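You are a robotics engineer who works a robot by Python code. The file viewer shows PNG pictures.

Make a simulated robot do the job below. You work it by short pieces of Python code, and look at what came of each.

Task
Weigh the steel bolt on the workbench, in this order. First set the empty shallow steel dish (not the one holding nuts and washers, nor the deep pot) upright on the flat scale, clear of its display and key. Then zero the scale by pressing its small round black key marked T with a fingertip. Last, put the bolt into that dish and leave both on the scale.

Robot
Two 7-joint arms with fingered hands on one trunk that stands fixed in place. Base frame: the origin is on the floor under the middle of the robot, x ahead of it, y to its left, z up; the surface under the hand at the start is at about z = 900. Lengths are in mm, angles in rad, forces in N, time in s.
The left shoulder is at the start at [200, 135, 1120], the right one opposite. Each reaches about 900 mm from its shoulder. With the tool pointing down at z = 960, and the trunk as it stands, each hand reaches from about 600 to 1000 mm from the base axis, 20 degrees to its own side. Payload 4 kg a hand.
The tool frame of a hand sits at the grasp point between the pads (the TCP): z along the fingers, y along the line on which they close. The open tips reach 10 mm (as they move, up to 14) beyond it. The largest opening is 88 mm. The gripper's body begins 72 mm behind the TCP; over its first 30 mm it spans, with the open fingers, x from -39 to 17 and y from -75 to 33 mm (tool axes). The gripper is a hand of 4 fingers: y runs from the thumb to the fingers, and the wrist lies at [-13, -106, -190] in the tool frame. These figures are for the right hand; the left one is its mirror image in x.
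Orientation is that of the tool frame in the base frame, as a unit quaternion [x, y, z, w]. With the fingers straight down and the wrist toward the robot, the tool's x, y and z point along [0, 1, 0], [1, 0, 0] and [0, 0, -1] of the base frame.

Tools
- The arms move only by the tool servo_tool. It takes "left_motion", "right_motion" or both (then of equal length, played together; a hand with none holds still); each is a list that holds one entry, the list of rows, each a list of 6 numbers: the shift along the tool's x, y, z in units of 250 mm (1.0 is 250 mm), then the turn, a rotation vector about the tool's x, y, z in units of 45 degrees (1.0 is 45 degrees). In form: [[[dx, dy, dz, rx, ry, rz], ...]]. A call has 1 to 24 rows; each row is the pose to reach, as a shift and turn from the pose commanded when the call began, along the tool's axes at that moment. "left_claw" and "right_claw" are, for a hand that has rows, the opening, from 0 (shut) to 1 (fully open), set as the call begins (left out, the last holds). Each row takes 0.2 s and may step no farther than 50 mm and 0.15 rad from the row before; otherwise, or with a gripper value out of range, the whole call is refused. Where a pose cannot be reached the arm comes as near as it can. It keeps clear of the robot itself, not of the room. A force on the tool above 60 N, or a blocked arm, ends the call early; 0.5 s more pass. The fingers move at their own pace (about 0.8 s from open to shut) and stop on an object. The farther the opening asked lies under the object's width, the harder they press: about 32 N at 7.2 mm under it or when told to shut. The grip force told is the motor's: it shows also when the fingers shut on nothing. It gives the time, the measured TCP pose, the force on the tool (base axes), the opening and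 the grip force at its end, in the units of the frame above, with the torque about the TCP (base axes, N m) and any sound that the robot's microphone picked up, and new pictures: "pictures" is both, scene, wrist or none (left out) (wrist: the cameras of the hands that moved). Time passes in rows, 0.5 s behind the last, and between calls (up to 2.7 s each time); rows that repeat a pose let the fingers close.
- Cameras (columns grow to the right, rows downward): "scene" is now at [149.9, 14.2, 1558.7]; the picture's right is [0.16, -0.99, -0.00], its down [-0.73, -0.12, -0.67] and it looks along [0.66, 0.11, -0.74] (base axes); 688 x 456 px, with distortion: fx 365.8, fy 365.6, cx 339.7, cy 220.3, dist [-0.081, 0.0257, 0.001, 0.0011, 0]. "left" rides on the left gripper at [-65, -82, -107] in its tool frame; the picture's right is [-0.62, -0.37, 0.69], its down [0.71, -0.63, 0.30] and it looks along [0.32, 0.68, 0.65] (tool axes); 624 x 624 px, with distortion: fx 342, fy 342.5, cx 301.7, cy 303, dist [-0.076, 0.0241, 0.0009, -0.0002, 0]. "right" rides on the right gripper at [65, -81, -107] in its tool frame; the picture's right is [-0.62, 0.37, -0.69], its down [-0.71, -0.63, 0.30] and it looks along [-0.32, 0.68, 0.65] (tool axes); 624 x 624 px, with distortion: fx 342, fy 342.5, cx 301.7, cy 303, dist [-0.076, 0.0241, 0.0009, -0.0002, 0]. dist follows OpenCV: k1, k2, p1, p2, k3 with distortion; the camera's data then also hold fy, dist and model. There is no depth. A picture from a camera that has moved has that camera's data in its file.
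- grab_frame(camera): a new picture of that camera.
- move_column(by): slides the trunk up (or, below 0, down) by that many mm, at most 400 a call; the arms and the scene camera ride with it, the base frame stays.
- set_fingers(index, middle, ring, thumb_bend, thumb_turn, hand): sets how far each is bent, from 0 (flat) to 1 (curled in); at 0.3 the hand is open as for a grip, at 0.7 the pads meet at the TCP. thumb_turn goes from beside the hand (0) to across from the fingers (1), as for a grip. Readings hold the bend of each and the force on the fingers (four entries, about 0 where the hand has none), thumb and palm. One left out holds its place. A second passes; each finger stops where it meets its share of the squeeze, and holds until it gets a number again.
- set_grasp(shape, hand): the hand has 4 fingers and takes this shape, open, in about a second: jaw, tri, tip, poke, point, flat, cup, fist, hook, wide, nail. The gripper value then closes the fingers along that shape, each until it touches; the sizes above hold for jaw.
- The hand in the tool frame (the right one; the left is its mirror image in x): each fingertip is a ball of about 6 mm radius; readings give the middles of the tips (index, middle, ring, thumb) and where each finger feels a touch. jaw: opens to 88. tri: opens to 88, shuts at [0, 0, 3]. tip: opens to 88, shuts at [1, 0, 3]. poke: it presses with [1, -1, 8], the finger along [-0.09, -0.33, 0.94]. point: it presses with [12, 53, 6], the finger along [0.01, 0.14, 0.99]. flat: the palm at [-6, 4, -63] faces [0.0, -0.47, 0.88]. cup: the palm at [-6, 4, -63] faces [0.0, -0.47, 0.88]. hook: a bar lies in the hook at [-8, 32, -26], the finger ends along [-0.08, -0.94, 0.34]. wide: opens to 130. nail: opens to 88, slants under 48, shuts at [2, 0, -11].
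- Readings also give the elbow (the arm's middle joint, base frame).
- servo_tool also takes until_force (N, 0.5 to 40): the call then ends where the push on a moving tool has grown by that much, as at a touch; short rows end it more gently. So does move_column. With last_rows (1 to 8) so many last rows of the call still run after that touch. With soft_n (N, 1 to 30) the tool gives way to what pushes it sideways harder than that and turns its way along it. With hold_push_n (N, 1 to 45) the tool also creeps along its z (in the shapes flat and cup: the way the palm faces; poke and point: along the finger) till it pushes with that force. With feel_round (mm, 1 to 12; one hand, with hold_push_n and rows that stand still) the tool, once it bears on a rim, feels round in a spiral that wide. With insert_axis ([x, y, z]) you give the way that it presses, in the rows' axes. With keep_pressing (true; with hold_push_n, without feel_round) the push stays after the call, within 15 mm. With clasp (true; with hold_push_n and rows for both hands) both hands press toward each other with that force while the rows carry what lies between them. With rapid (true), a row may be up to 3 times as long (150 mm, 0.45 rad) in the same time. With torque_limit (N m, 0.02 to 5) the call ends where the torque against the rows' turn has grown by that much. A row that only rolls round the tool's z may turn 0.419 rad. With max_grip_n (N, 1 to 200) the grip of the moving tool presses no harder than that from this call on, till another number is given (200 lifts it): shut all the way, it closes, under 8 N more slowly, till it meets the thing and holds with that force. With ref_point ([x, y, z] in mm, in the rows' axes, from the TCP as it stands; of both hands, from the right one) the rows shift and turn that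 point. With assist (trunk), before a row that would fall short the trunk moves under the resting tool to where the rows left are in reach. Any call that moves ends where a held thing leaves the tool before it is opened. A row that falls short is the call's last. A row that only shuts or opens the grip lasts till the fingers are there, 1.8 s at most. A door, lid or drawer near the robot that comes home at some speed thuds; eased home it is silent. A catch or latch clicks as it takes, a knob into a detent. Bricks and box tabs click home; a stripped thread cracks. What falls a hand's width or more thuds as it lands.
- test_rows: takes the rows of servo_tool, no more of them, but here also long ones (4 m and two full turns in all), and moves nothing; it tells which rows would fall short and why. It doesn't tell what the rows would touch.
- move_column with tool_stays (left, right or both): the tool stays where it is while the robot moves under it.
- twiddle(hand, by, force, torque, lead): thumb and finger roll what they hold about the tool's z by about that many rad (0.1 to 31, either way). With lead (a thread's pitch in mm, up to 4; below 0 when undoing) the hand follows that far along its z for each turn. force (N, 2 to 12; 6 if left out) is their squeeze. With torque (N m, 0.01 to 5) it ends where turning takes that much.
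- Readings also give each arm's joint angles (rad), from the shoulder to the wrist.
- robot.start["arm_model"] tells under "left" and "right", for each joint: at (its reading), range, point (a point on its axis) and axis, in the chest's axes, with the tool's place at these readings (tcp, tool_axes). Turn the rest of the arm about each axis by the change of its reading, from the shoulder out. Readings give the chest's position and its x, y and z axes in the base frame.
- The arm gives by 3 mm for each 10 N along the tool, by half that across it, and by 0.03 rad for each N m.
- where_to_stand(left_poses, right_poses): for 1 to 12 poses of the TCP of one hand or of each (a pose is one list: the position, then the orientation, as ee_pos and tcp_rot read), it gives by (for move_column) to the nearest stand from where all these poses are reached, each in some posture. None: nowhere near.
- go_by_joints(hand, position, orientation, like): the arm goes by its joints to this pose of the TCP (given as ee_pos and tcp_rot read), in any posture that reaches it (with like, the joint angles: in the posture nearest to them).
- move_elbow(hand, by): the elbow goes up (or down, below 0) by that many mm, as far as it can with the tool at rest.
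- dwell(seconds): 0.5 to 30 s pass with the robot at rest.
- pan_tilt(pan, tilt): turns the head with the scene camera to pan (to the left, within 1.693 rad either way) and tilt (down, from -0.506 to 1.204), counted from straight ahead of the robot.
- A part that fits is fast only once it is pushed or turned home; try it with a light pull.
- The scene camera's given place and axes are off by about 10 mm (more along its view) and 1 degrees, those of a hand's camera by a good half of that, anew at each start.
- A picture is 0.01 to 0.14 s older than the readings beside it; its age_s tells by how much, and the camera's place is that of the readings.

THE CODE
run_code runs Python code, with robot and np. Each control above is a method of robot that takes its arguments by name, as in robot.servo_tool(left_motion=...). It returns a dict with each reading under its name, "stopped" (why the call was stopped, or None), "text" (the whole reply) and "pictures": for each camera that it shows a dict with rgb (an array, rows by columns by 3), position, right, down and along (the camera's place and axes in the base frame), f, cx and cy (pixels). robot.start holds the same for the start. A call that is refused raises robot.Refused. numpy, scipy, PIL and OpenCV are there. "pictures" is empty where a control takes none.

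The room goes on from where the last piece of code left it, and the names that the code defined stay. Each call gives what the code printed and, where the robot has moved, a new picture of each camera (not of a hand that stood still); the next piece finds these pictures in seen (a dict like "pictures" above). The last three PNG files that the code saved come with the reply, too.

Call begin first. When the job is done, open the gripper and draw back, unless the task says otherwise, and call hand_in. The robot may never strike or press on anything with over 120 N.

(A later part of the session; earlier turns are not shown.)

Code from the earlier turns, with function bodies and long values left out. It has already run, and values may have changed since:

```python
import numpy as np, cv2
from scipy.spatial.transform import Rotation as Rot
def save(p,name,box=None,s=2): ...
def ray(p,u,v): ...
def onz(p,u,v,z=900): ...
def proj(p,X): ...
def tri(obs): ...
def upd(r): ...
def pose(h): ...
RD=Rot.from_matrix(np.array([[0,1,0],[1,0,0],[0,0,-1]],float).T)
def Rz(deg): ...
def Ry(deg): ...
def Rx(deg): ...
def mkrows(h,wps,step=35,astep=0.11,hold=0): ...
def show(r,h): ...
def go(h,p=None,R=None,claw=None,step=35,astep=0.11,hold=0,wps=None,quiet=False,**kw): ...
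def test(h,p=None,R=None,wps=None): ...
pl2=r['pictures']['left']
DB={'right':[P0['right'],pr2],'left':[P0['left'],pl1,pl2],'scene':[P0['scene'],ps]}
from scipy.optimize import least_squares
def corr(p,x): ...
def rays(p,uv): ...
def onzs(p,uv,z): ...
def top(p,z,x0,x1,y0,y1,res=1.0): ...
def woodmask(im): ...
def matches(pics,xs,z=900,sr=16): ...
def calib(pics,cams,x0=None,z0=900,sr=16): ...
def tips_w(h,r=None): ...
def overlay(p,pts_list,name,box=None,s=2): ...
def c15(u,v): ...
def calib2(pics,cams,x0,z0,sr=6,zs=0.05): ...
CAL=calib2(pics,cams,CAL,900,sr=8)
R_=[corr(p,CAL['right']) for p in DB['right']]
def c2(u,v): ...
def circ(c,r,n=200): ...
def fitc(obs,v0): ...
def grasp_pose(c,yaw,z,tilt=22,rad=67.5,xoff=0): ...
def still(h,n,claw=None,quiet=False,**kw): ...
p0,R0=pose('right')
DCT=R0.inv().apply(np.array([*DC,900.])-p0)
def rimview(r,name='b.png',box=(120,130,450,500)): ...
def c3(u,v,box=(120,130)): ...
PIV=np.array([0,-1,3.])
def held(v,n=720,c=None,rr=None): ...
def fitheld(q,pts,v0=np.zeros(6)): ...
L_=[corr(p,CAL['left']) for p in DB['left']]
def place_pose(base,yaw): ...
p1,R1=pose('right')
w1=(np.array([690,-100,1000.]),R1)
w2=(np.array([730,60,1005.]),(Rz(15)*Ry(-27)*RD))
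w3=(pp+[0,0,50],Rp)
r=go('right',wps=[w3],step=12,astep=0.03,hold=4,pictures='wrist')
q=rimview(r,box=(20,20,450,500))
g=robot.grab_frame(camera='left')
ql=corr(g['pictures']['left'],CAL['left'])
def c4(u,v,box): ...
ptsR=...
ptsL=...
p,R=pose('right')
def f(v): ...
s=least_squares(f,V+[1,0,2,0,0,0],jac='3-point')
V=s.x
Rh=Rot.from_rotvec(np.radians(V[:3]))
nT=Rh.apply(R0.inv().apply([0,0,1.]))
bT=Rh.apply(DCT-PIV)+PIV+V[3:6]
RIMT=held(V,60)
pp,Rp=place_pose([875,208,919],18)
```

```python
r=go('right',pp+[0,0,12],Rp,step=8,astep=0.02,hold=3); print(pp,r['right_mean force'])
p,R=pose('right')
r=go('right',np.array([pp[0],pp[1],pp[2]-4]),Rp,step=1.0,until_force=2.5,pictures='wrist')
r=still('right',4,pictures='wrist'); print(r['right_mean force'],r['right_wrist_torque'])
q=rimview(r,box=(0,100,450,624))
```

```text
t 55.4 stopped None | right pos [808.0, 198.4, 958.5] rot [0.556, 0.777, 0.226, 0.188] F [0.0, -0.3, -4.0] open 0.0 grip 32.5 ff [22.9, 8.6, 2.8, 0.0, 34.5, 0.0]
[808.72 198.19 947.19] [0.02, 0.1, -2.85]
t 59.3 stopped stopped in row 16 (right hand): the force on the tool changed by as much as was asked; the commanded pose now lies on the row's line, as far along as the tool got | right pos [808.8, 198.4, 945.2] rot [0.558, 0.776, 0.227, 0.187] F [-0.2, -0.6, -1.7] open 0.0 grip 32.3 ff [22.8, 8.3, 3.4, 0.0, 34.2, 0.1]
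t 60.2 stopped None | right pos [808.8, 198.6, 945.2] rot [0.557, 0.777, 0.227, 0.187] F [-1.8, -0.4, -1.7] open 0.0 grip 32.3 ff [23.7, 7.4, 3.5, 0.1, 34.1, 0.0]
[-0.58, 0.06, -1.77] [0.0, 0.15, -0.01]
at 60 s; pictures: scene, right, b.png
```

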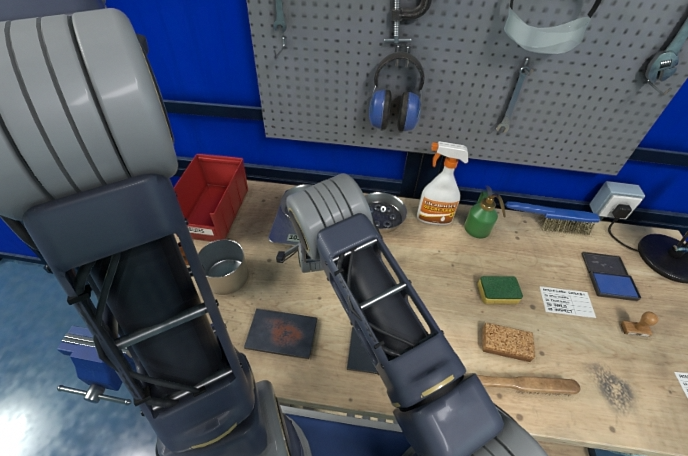

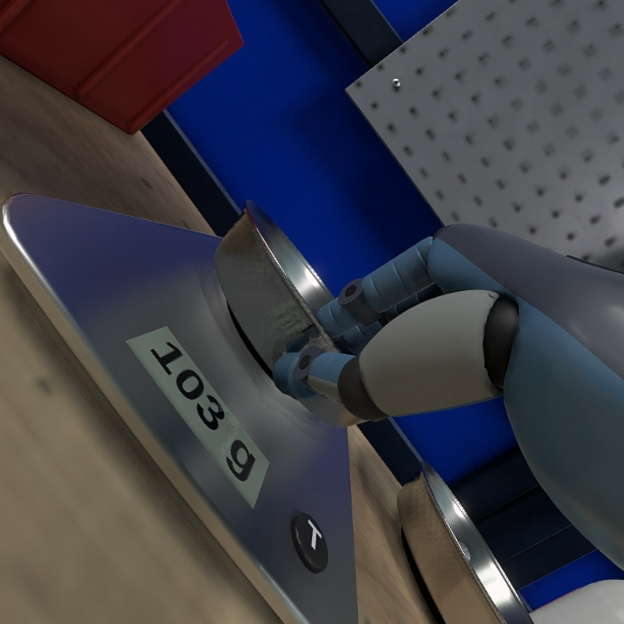

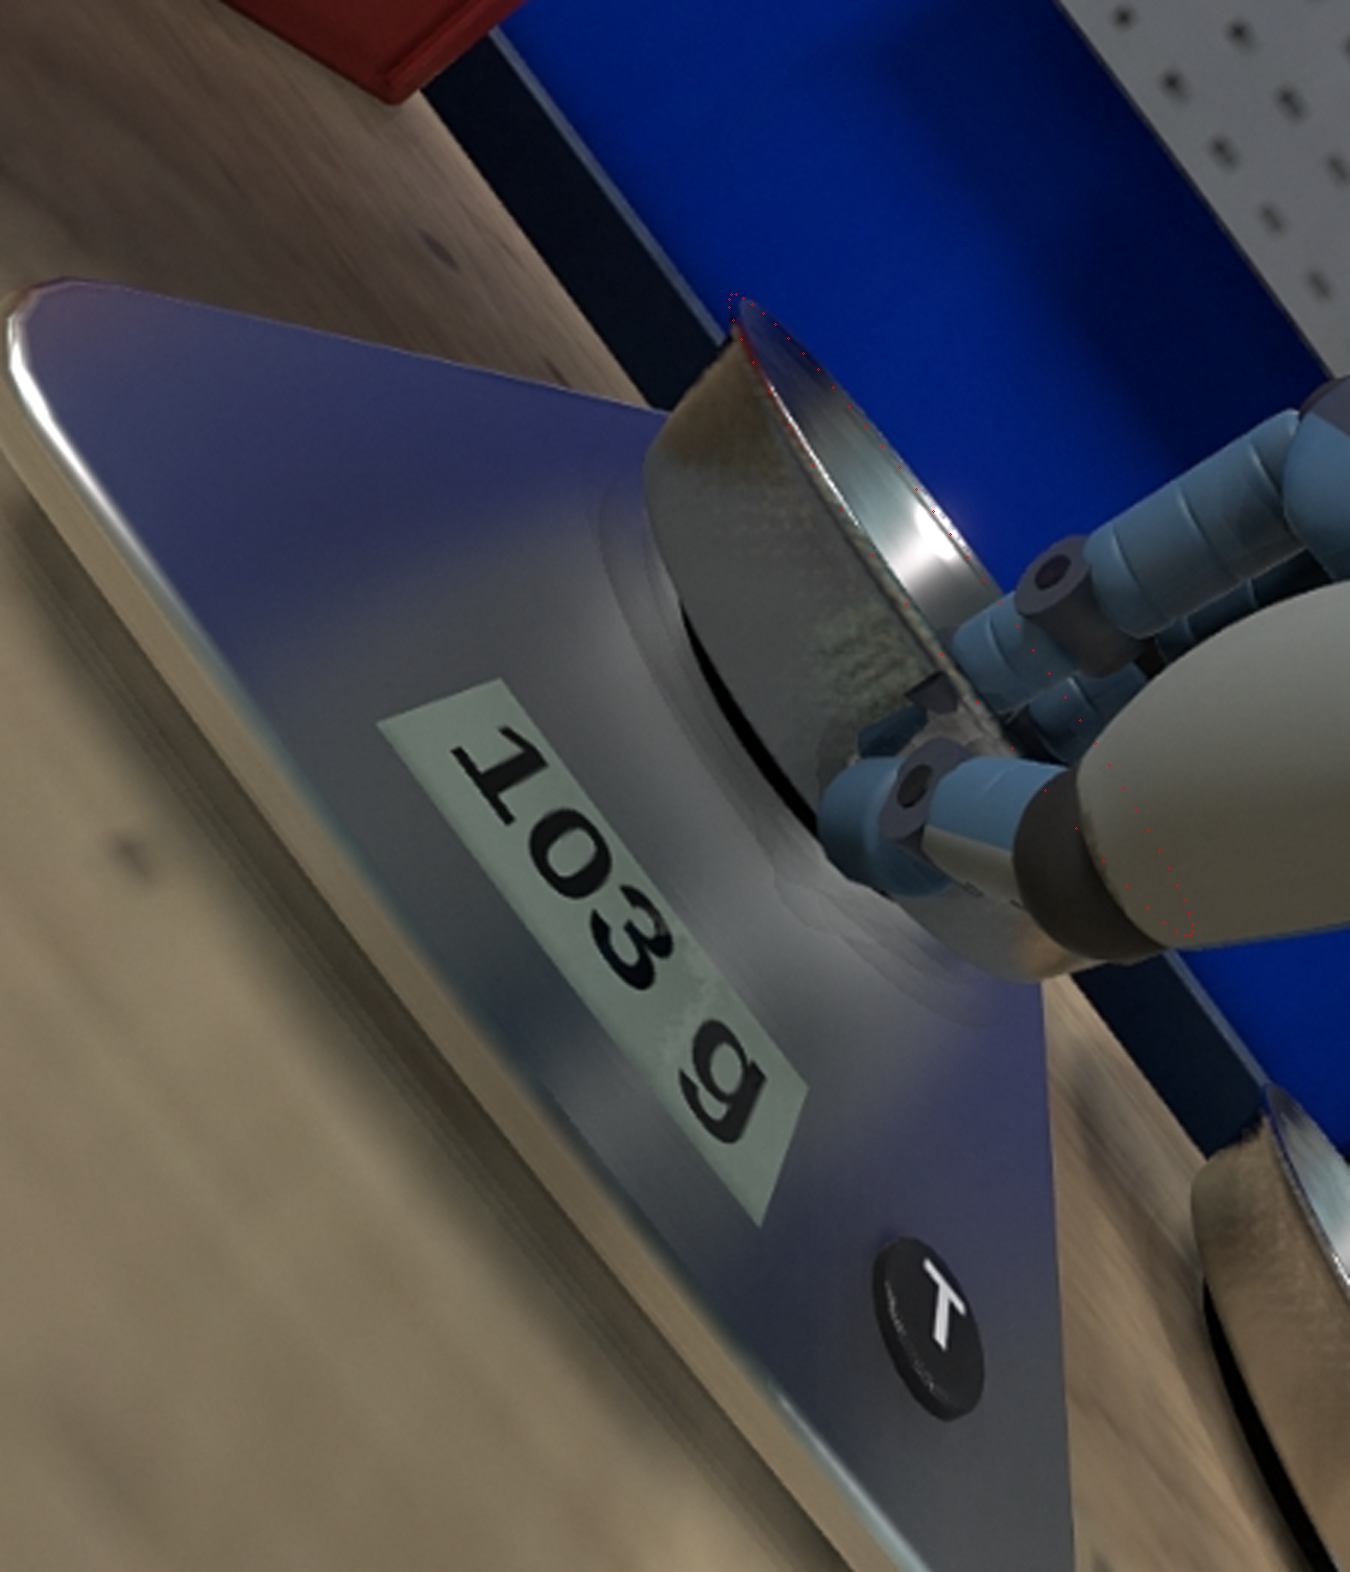

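```python
p,R=pose('right')
r=go('right',p+[0,0,-0.5],Ry(1.0)*R,step=0.5,astep=0.005,hold=3); print(r['right_mean force'],r['right_wrist_torque'])
r=still('right',6,claw=18/88,pictures='wrist'); print(r['text'])
print(tips_w('right'))
```

```text
t 62.0 stopped None | right pos [808.7, 198.7, 945.5] rot [0.56, 0.778, 0.22, 0.181] F [-0.5, -0.7, -2.4] open 0.0 grip 32.4 ff [23.0, 6.5, 3.8, 0.0, 32.4, 0.0]
[-0.73, -0.65, -1.82] [0.02, 0.17, -0.04]
t 64.2 stopped None | right pos [808.9, 198.8, 945.2] rot [0.56, 0.778, 0.22, 0.18] F [-0.7, -0.1, 0.6] open 18.6 grip 0.1 ff [0.1, 0.0, 0.0, 0.0, 0.0, 0.0]
time_s: 64.2
left_ee_pos: [561.6, 379.2, 1381.8]
left_tcp_rot: [0.689, 0.692, -0.152, -0.155]
left_wrist_force: [-0.2, 0.6, -0.9]
left_mean force: [0.15, 0.0, -0.05]
left_wrist_torque: [-0.01, -0.01, 0.03]
left_opening: 87.7
left_grip_force: 0.2
left_shape: jaw
left_bend: [0.3, 0.3, 0.3, 0.3, 0.97]
left_finger forces: [0.1, 0.0, 0.1, 0.0, 0.0, 0.0]
left_fingertips: [[-5.2, 49.2, 1.4], [9.4, 50.6, 3.0], [23.0, 49.7, 0.1], [0.5, -50.5, 1.4]]
left_joint angles: [0.485, 0.199, -0.19, 1.48, 0.169, 1.302, -0.695]
left_elbow: [292.5, 192.0, 1594.5]
right_ee_pos: [808.9, 198.8, 945.2]
right_tcp_rot: [0.56, 0.778, 0.22, 0.18]
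right_wrist_force: [-0.7, -0.1, 0.6]
right_mean force: [-0.12, -0.16, -0.02]
right_wrist_torque: [0.02, 0.02, -0.02]
right_opening: 18.6
right_grip_force: 0.1
right_shape: jaw
right_bend: [0.61, 0.62, 0.62, 0.61, 1.0]
right_finger forces: [0.1, 0.0, 0.0, 0.0, 0.0, 0.0]
right_fingertips: [[4.9, 15.3, 3.2], [-9.5, 14.3, 2.8], [-22.4, 15.2, -0.5], [0.3, -16.3, 2.6]]
right_joint angles: [-0.646, 1.243, -0.127, 1.536, 0.321, -0.84, -0.033]
right_elbow: [484.5, 73.8, 1331.7]
right joints allow a turn about the tool's z of: [2.443, -2.967]
trunk travel left (down, up): [-705.0, 65.0]
chest position: [201.5, 1.1, 1249.2]
chest axes: [[1.0, 0.0, -0.0015], [0.0, 1.0, -0.0005], [0.0015, 0.0005, 1.0]]
head pan, tilt: [0.157, 0.833]
[[821.2  208.13 950.68]
 [824.63 194.1  950.95]
 [827.58 181.62 954.64]
 [797.26 194.96 934.14]]
at 64 s; pictures: scene, right
```

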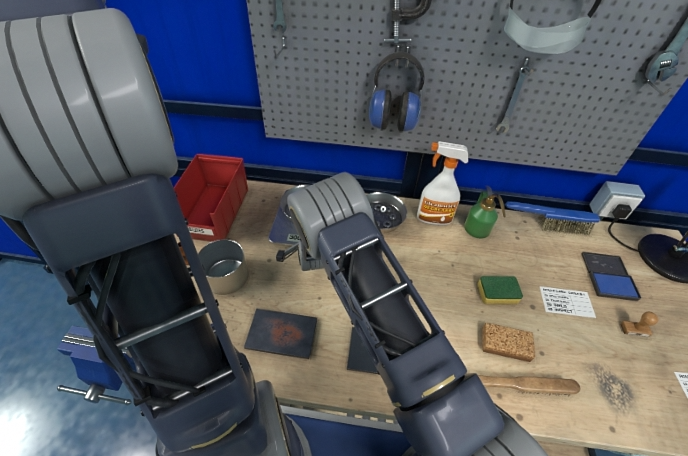

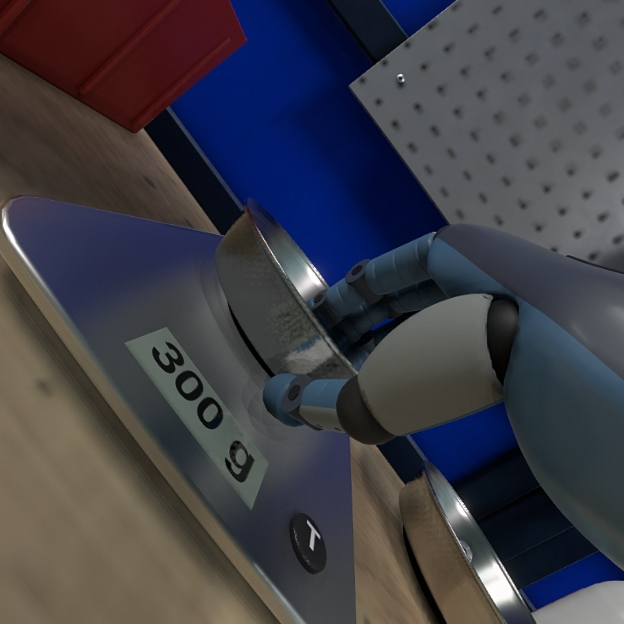

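```python
p,R=pose('right'); out=Rz(18).apply([-np.sin(np.radians(23)),0,np.cos(np.radians(23))])
r=go('right',p+out*45,R,step=7,until_force=4)
if not r['stopped']:
    r=go('right',wps=[(p+out*80,R),([770,140,1070],Rz(20)*Ry(5)*RD)],step=25,astep=0.07,hold=2,pictures='wrist')
    q=corr(r['pictures']['right'],CAL['right']); qs=q
    g=robot.grab_frame(camera='left'); ql=corr(g['pictures']['left'],CAL['left'])
    c=[875,208,960.5]
    overlay(q,[(proj(q,circ(c,74,60)),(255,0,0),0.4),(proj(q,[[769.7,154.5,920]]),(0,255,0),0.8)],'b.png',(0,100,400,450),3)
    overlay(ql,[(proj(ql,circ(c,74,60)),(255,0,0),0.4)],'a.png',(280,20,560,280),4)
```

```text
t 66.5 stopped None | right pos [792.2, 193.0, 985.5] rot [0.559, 0.778, 0.221, 0.181] F [0.4, -0.4, 0.3] open 18.6 grip 0.1 ff [0.0, 0.0, 0.1, 0.0, 0.0, 0.0]
t 69.3 stopped None | right pos [768.6, 140.0, 1069.9] rot [0.574, 0.818, -0.035, -0.025] F [0.7, 0.5, -0.3] open 18.6 grip 0.0 ff [0.0, 0.0, 0.0, 0.0, 0.0, 0.1]
at 69 s; pictures: scene, right, b.png, a.png
```

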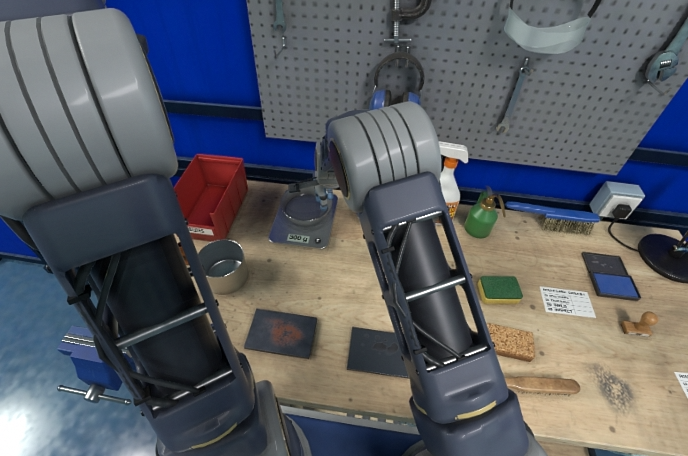

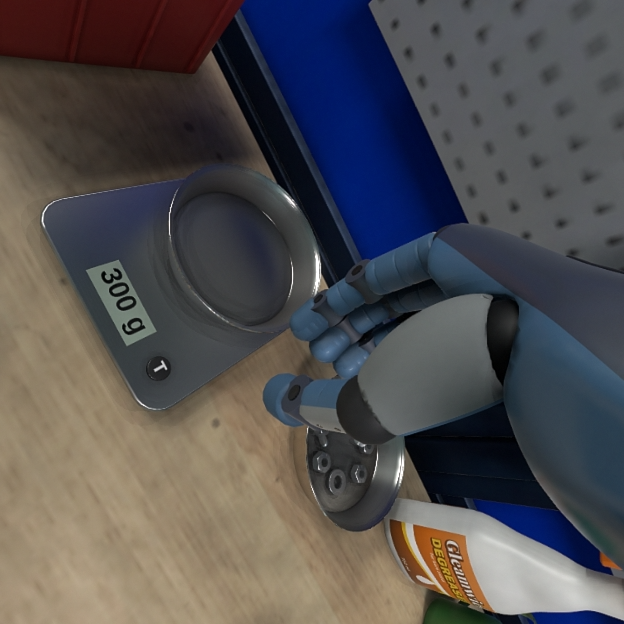

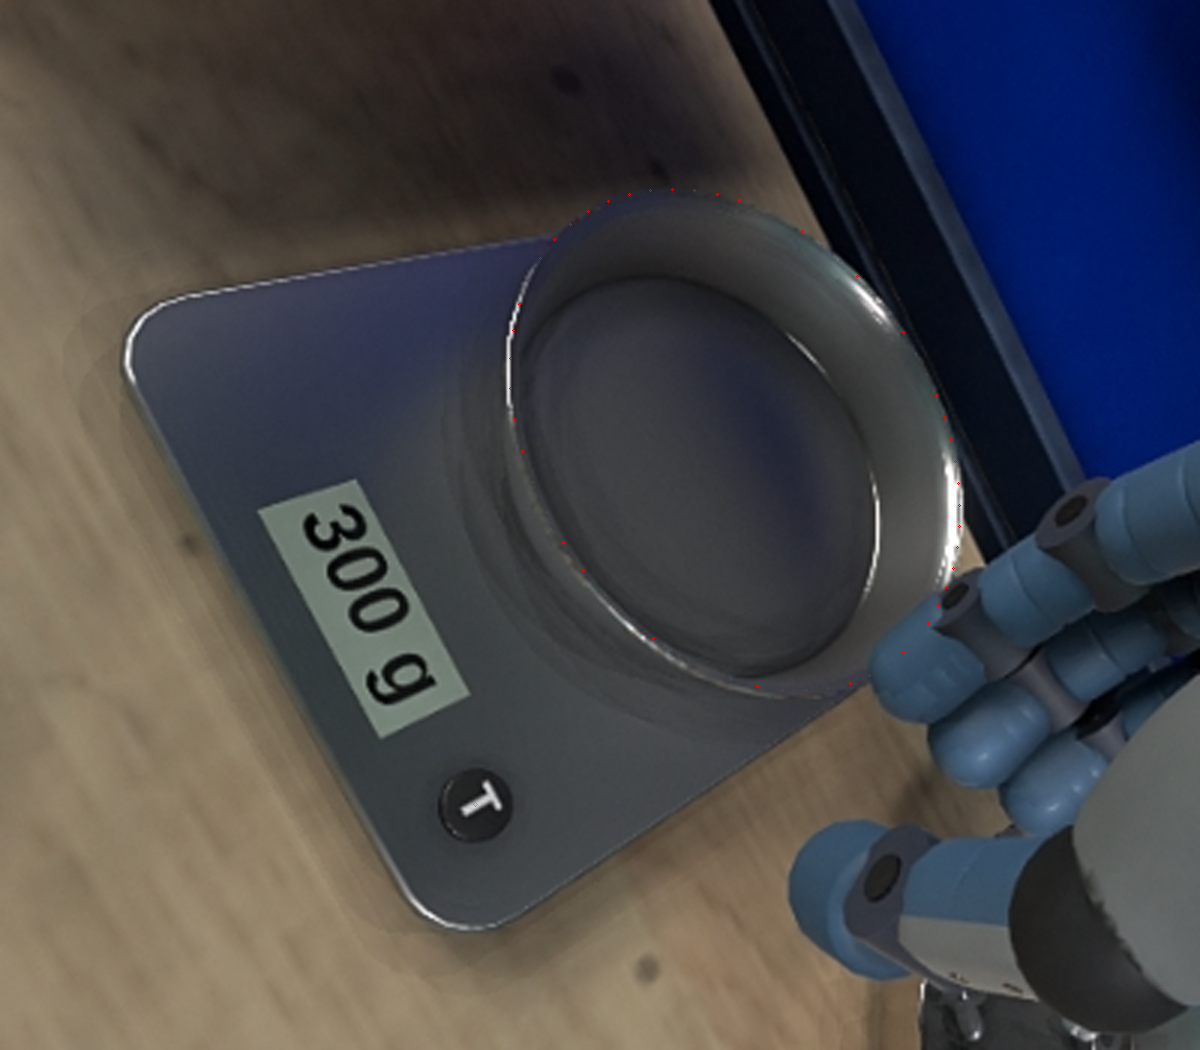

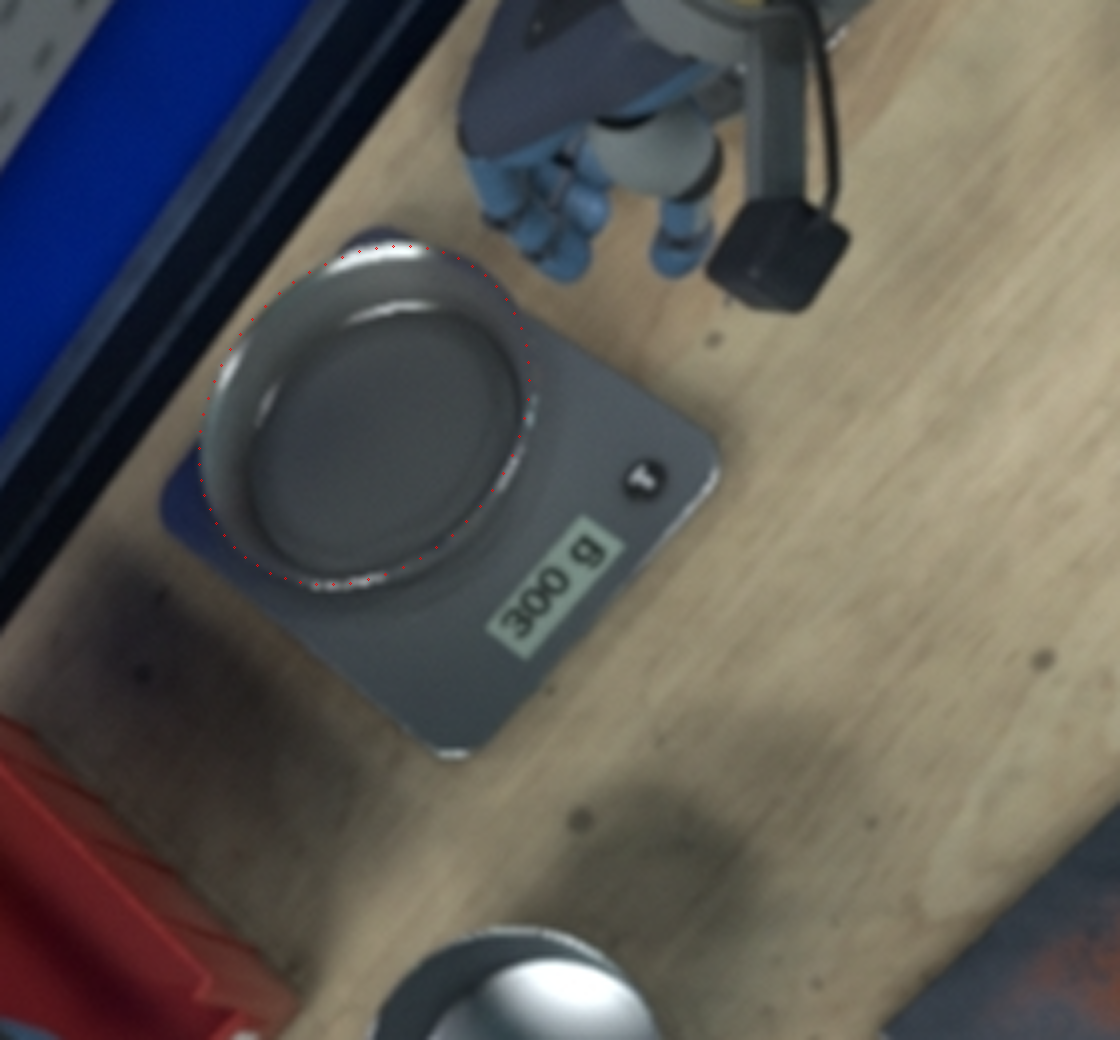

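```python
r=upd(robot.set_grasp(shape='poke',hand='right')); show(r,'right'); print(r['right_fingertips'],r['right_bend'],r['right_shape'])
KEY=tri([(R_[4],*c15(292,370)),(R_[5],*c15(213,484)),(R_[6],*c15(177,448)),(qs,*c3(477,803,(0,100)))]); print(KEY); KEY=KEY[0]
Rk=Rz(5)*Ry(-12)*RD
tipT=np.array(r['right_fingertips'][0])
print([ (Rk.apply(np.array(t)-tipT)).round(1) for t in r['right_fingertips']])
pk=KEY+[0,0,6]-Rk.apply(tipT)
t=test('right',wps=[(pk+[0,0,40],Rk),(pk,Rk)])
if 'every row is in reach' in t['text']:
    r=go('right',pk+[0,0,40],Rk,step=20,astep=0.06,hold=3,pictures='wrist'); print(r['right_fingertips'],tips_w('right'))
    q=corr(r['pictures']['right'],CAL['right']); T=tips_w('right')
    overlay(q,[(proj(q,T),(0,255,0),342*6/((T-q['position'])@q['along'])),(proj(q,circ(KEY,9,20)),(255,0,0),0.3)],'b.png',(100,200,450,550),3)
    g=robot.grab_frame(camera='left'); save(g['pictures']['left'],'a.png',(280,20,560,280),4)
```

```text
t 70.9 stopped None | right pos [768.5, 140.4, 1069.7] rot [0.574, 0.818, -0.034, -0.025] F [-0.8, 0.2, -0.3] open 0.0 grip 0.0 ff [0.1, 0.0, 0.1, 0.0, 0.0, 0.0]
[[0.9, 4.1, 4.4], [-7.3, -2.5, -35.4], [-20.8, -5.5, -39.5], [11.9, 2.3, -32.0]] [0.69, 0.9, 0.91, 1.0, 0.91] poke
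(array([770.9 , 154.49, 916.69]), [0.4, 0.7, 0.7, 0.6])
[array([0., 0., 0.]), array([-14. ,  -9.5,  37.6]), array([-16.6, -23.2,  40.9]), array([-10.3,  10.1,  35.2])]
every row is in reach
right fingertips at the last pose, as now bent (base frame): [[771.0, 154.0, 924.0], [757.0, 144.0, 961.0], [755.0, 130.0, 965.0], [761.0, 162.0, 959.0]]
t 73.1 stopped None | right pos [766.8, 153.0, 966.6] rot [0.671, 0.735, 0.072, 0.07] F [0.8, 0.7, -0.2] open 0.0 grip 0.0 ff [0.0, 0.0, 0.0, 0.0, 0.0, 0.1]
[[2.6, 0.0, 3.8], [-6.8, -3.2, -38.9], [-21.6, -5.1, -45.6], [4.3, -3.1, -34.3]] [[ 767.32  155.63  962.86]
 [ 756.53  145.48 1004.12]
 [ 754.68  130.49 1010.4 ]
 [ 756.55  156.6   999.56]]
at 73 s; pictures: scene, right, b.png, a.png
```

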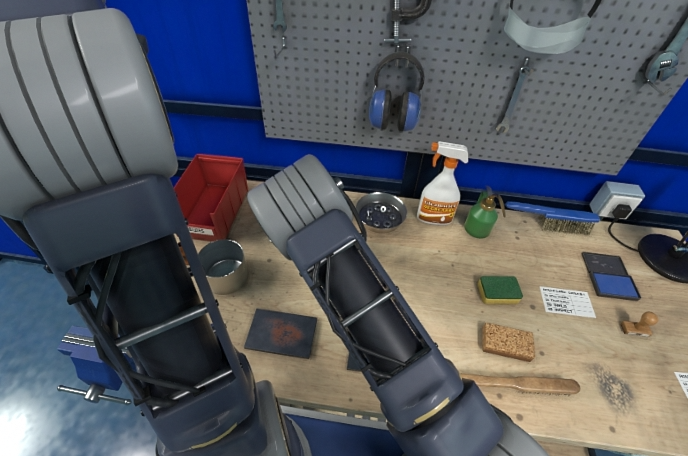

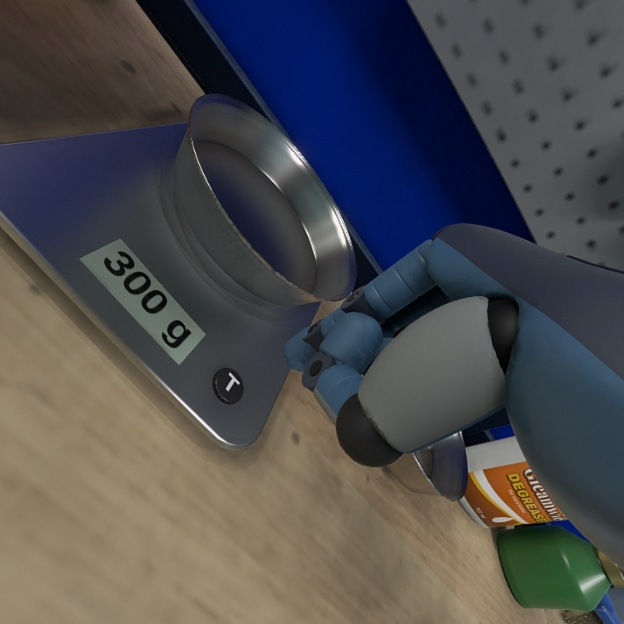

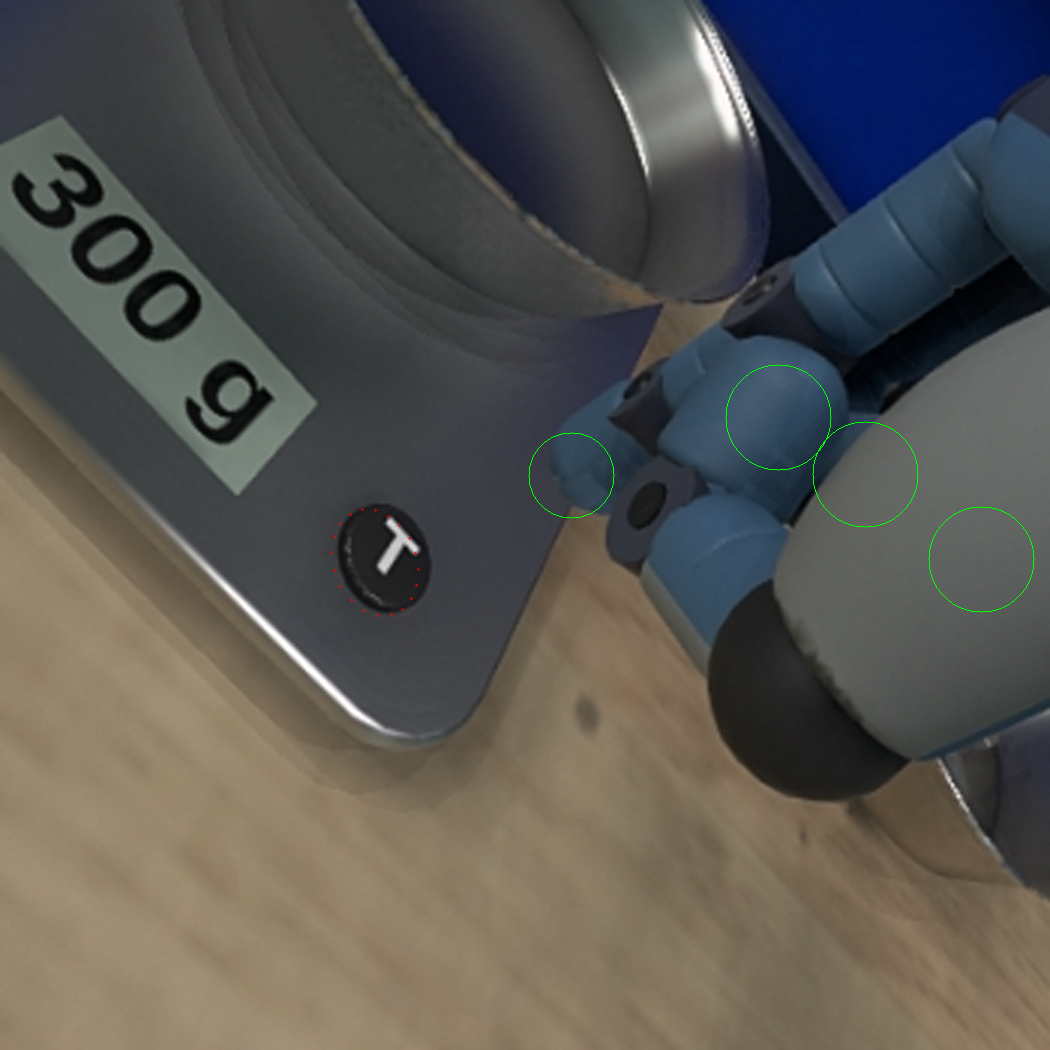

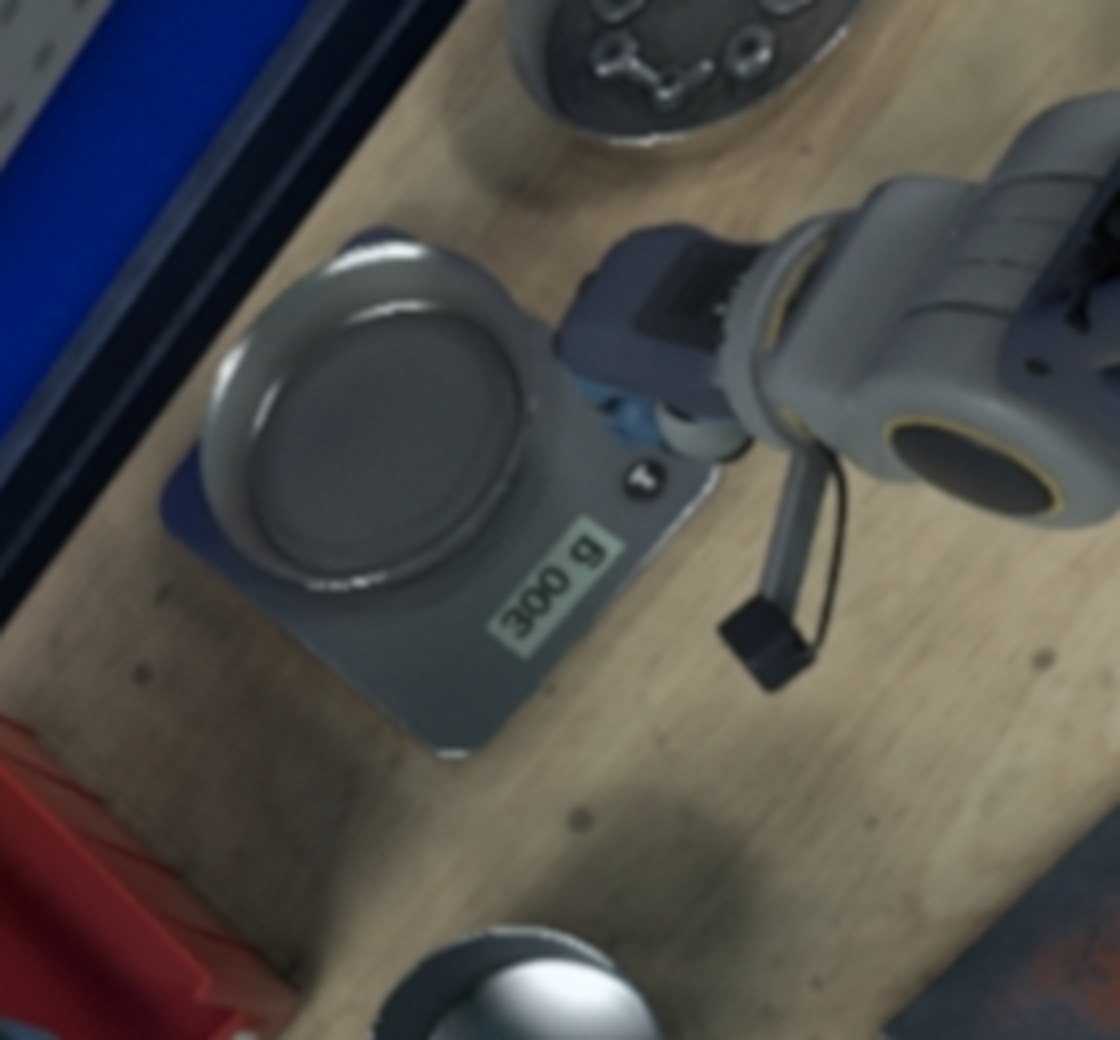

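```python
KEY=np.array([770.5,154.2,919.5]); tipT=np.array([1.8,0.3,3.5])
pk=KEY+[0,0,6]-Rk.apply(tipT)
r=go('right',pk+[0,0,12],Rk,step=8,hold=2)
r=go('right',pk+[0,0,7],Rk,step=8,hold=2,pictures='wrist'); print(tips_w('right')[0],pk)
q=corr(r['pictures']['right'],CAL['right']); T=tips_w('right')
overlay(q,[(proj(q,T[:1]),(0,255,0),342*6/((T-q['position'])@q['along'])),(proj(q,circ(KEY,9,20)),(255,0,0),0.3)],'a.png',(200,250,400,450),5)
if np.linalg.norm(T[0,:2]-KEY[:2])<3:
    p,R=pose('right')
    wps=[(p+[0,0,-k*0.8],R) for k in range(1,17)]+[(p+[0,0,-12.8+k],R) for k in (5,12,20,30)]
    r=go('right',wps=wps,until_force=5,last_rows=4,pictures='wrist'); print(r['text'])
```

```text
t 74.5 stopped None | right pos [769.2, 151.5, 942.4] rot [0.672, 0.733, 0.078, 0.069] F [-0.3, 0.5, 1.2] open 0.0 grip 0.0 ff [0.1, 0.0, 0.0, 0.1, 0.0, 0.0]
t 75.3 stopped None | right pos [768.0, 153.0, 934.1] rot [0.672, 0.733, 0.079, 0.071] F [-0.2, -0.4, 0.8] open 0.0 grip 0.1 ff [0.1, 0.0, 0.0, 0.0, 0.0, 0.1]
[768.57 155.67 930.39] [769.64 152.32 928.86]
t 80.0 stopped None | right pos [768.6, 152.1, 956.4] rot [0.672, 0.733, 0.08, 0.071] F [0.0, -0.2, 0.7] open 0.0 grip 0.0 ff [0.0, 0.1, 0.0, 0.0, 0.1, 0.1]
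time_s: 80.0
left_ee_pos: [561.5, 379.2, 1381.9]
left_tcp_rot: [0.689, 0.692, -0.152, -0.155]
left_wrist_force: [-1.1, -0.6, -0.3]
left_wrist_torque: [0.01, 0.01, -0.01]
left_opening: 87.7
left_grip_force: 0.1
left_shape: jaw
left_bend: [0.3, 0.3, 0.3, 0.3, 0.97]
left_finger forces: [0.1, 0.0, 0.0, 0.1, 0.0, 0.0]
left_fingertips: [[-5.2, 49.2, 1.4], [9.4, 50.6, 3.0], [23.0, 49.7, 0.1], [0.5, -50.5, 1.4]]
left_joint angles: [0.485, 0.199, -0.19, 1.48, 0.169, 1.302, -0.695]
left_elbow: [292.5, 192.0, 1594.5]
right_ee_pos: [768.6, 152.1, 956.4]
right_tcp_rot: [0.672, 0.733, 0.08, 0.071]
right_wrist_force: [0.0, -0.2, 0.7]
right_wrist_torque: [0.02, 0.03, 0.02]
right_opening: 0.0
right_grip_force: 0.0
right_shape: poke
right_bend: [0.71, 0.93, 0.95, 1.0, 1.0]
right_finger forces: [0.0, 0.1, 0.0, 0.0, 0.1, 0.1]
right_fingertips: [[2.1, 2.0, 2.6], [-6.8, -3.2, -38.9], [-21.6, -5.1, -45.6], [4.3, -3.1, -34.3]]
right_joint angles: [-0.812, 1.098, -0.368, 1.658, 0.515, -0.344, 0.122]
right_elbow: [441.3, 102.5, 1379.6]
right joints allow a turn about the tool's z of: [0.349, -1.047]
a touch in row 15; it went on from row 17
trunk travel left (down, up): [-705.0, 65.0]
chest position: [201.4, 1.1, 1249.2]
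chest axes: [[1.0, 0.0, -0.0015], [0.0, 1.0, -0.0005], [0.0015, 0.0005, 1.0]]
head pan, tilt: [0.157, 0.833]
heard: click
at 80 s; pictures: scene, right, a.png
```

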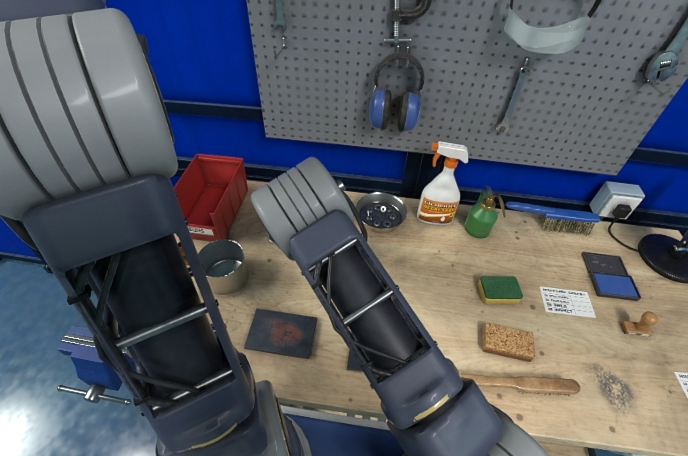

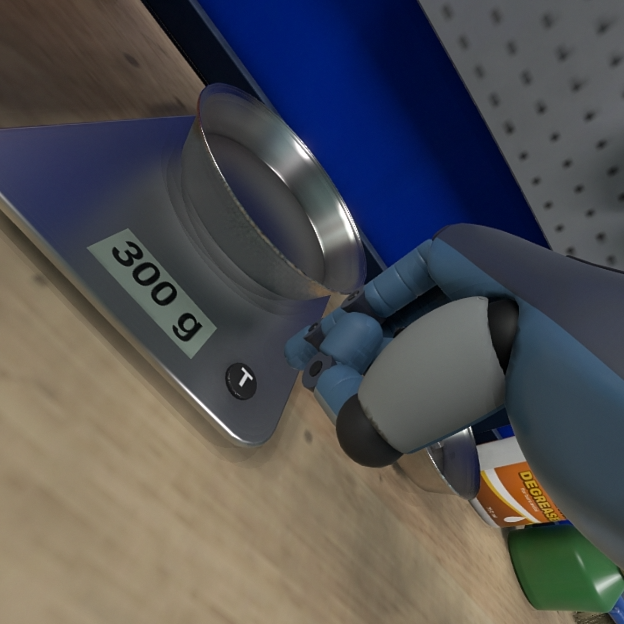

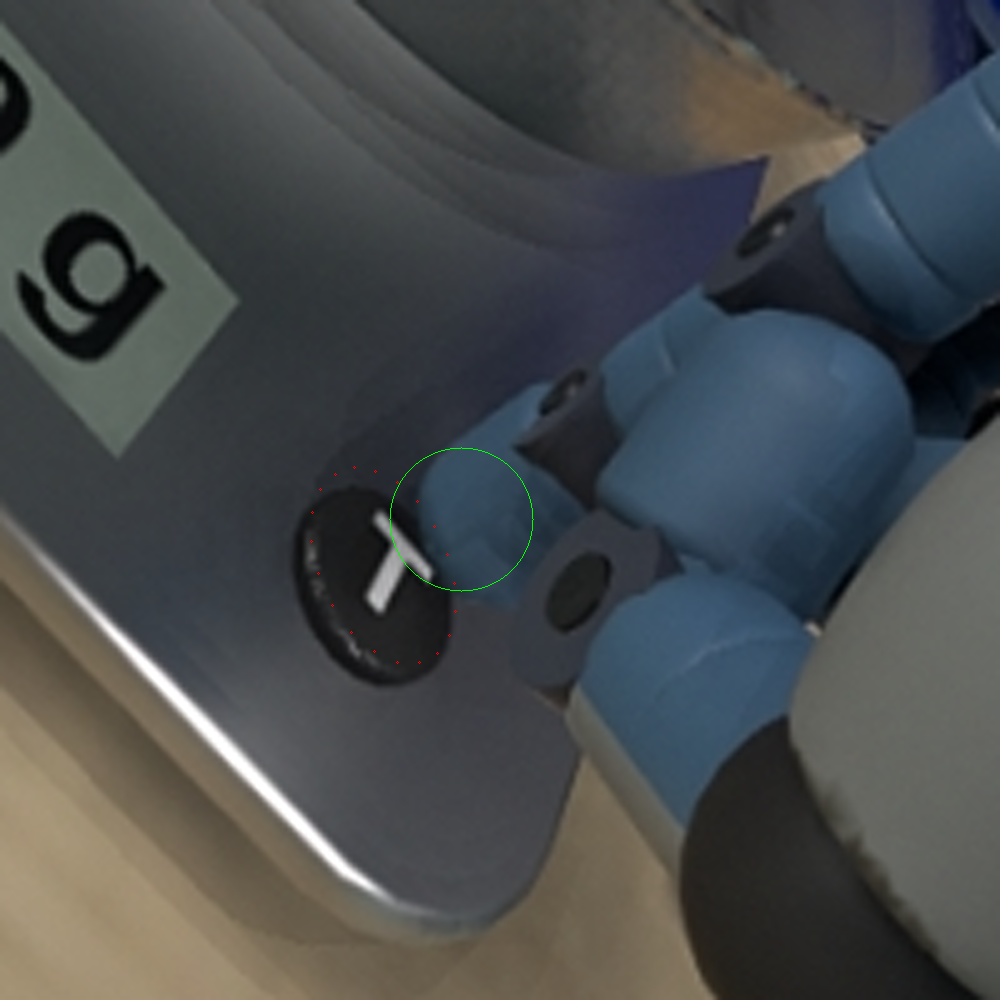

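```python
r=upd(robot.dwell(seconds=2)); print(r['text'][-120:])
g=robot.grab_frame(camera='right'); save(g['pictures']['right'],'a.png',(0,60,400,460),2)
```

```text
.1, 1249.2]
chest axes: [[1.0, 0.0, -0.0015], [0.0, 1.0, -0.0005], [0.0015, 0.0005, 1.0]]
head pan, tilt: [0.157, 0.833]
at 82 s; pictures: scene, a.png
```

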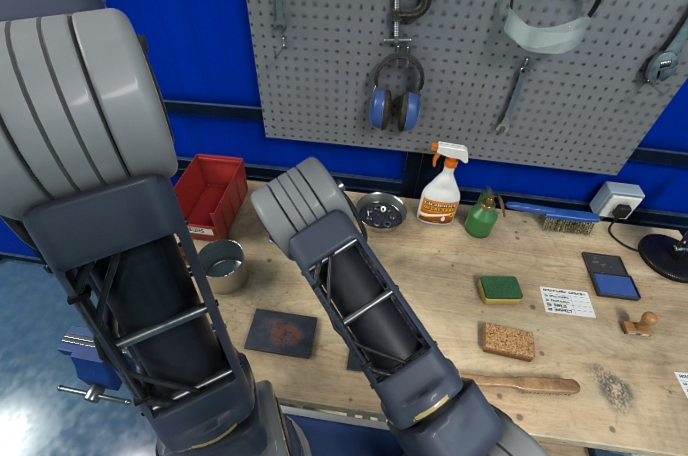

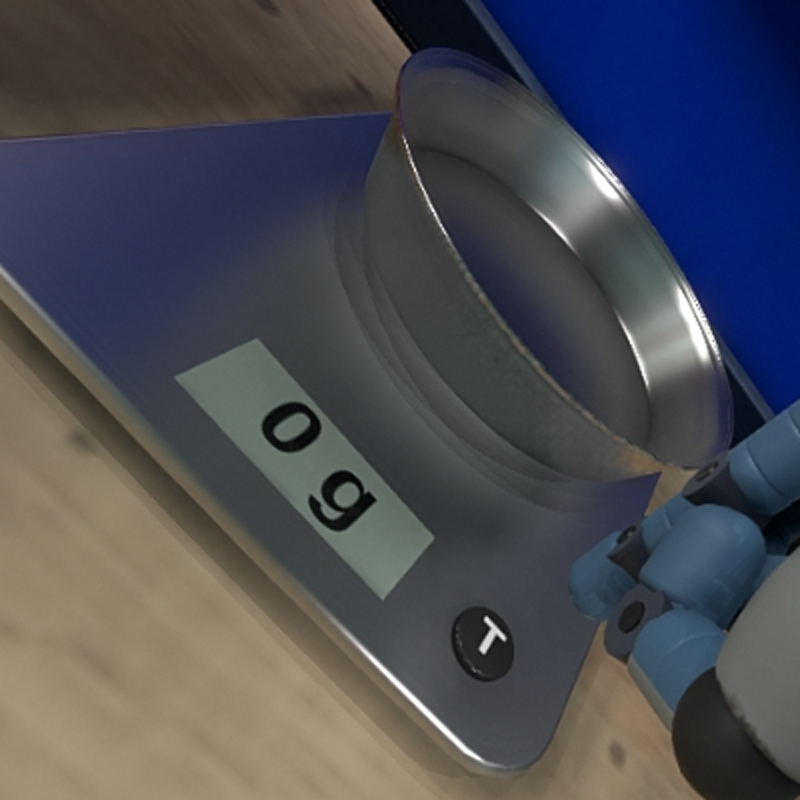

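```python
p,R=pose('right')
wps=[(p+[-15,-5,70],R),([680,-120,1200],RD),([640,-230,1300],RD)]
t=test('right',wps=wps)
if 'every row is in reach' in t['text']: r=go('right',wps=wps,step=35); print(r['right_elbow'])
g=robot.grab_frame(camera='left'); pl3=g['pictures']['left']; DB['left'].append(pl3); q3=corr(pl3,CAL['left']); q2=L_[2]
save(pl3,'a.png',(370,340,624,600),4); save(pl2,'b.png',(370,380,624,624),4)
print('bolt',onz(q2,527,433,906),onz(q2,568,412,909))
for yaw in (0,7,-7,187):
  for z in (905,960,1000):
    print(yaw,z,robot.where_to_stand(left_poses=[[387,360,z]+list((Rz(yaw)*RD).as_quat())])['text'])
```

```text
every row is in reach
right fingertips at the last pose, as now bent (base frame): [[642.0, -227.0, 1298.0], [638.0, -236.0, 1340.0], [635.0, -250.0, 1347.0], [638.0, -224.0, 1335.0]]
t 86.0 stopped None | right pos [641.1, -230.6, 1299.8] rot [0.708, 0.707, -0.002, 0.001] F [-0.2, -0.6, -0.6] open 0.0 grip 0.0 ff [0.1, 0.1, 0.1, 0.0, 0.0, 0.0]
[246.6, -151.1, 1609.3]
bolt [387.18 387.8  906.  ] [380.44 336.24 909.  ]
0 905 by: 0.0
0 960 by: 0.0
0 1000 by: -200.0
7 905 by: 0.0
7 960 by: -300.0
7 1000 by: -200.0
-7 905 by: 0.0
-7 960 by: 0.0
-7 1000 by: 0.0
187 905 by: 0.0
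187 960 by: 0.0
187 1000 by: 0.0
at 86 s; pictures: scene, right, a.png, b.png
```

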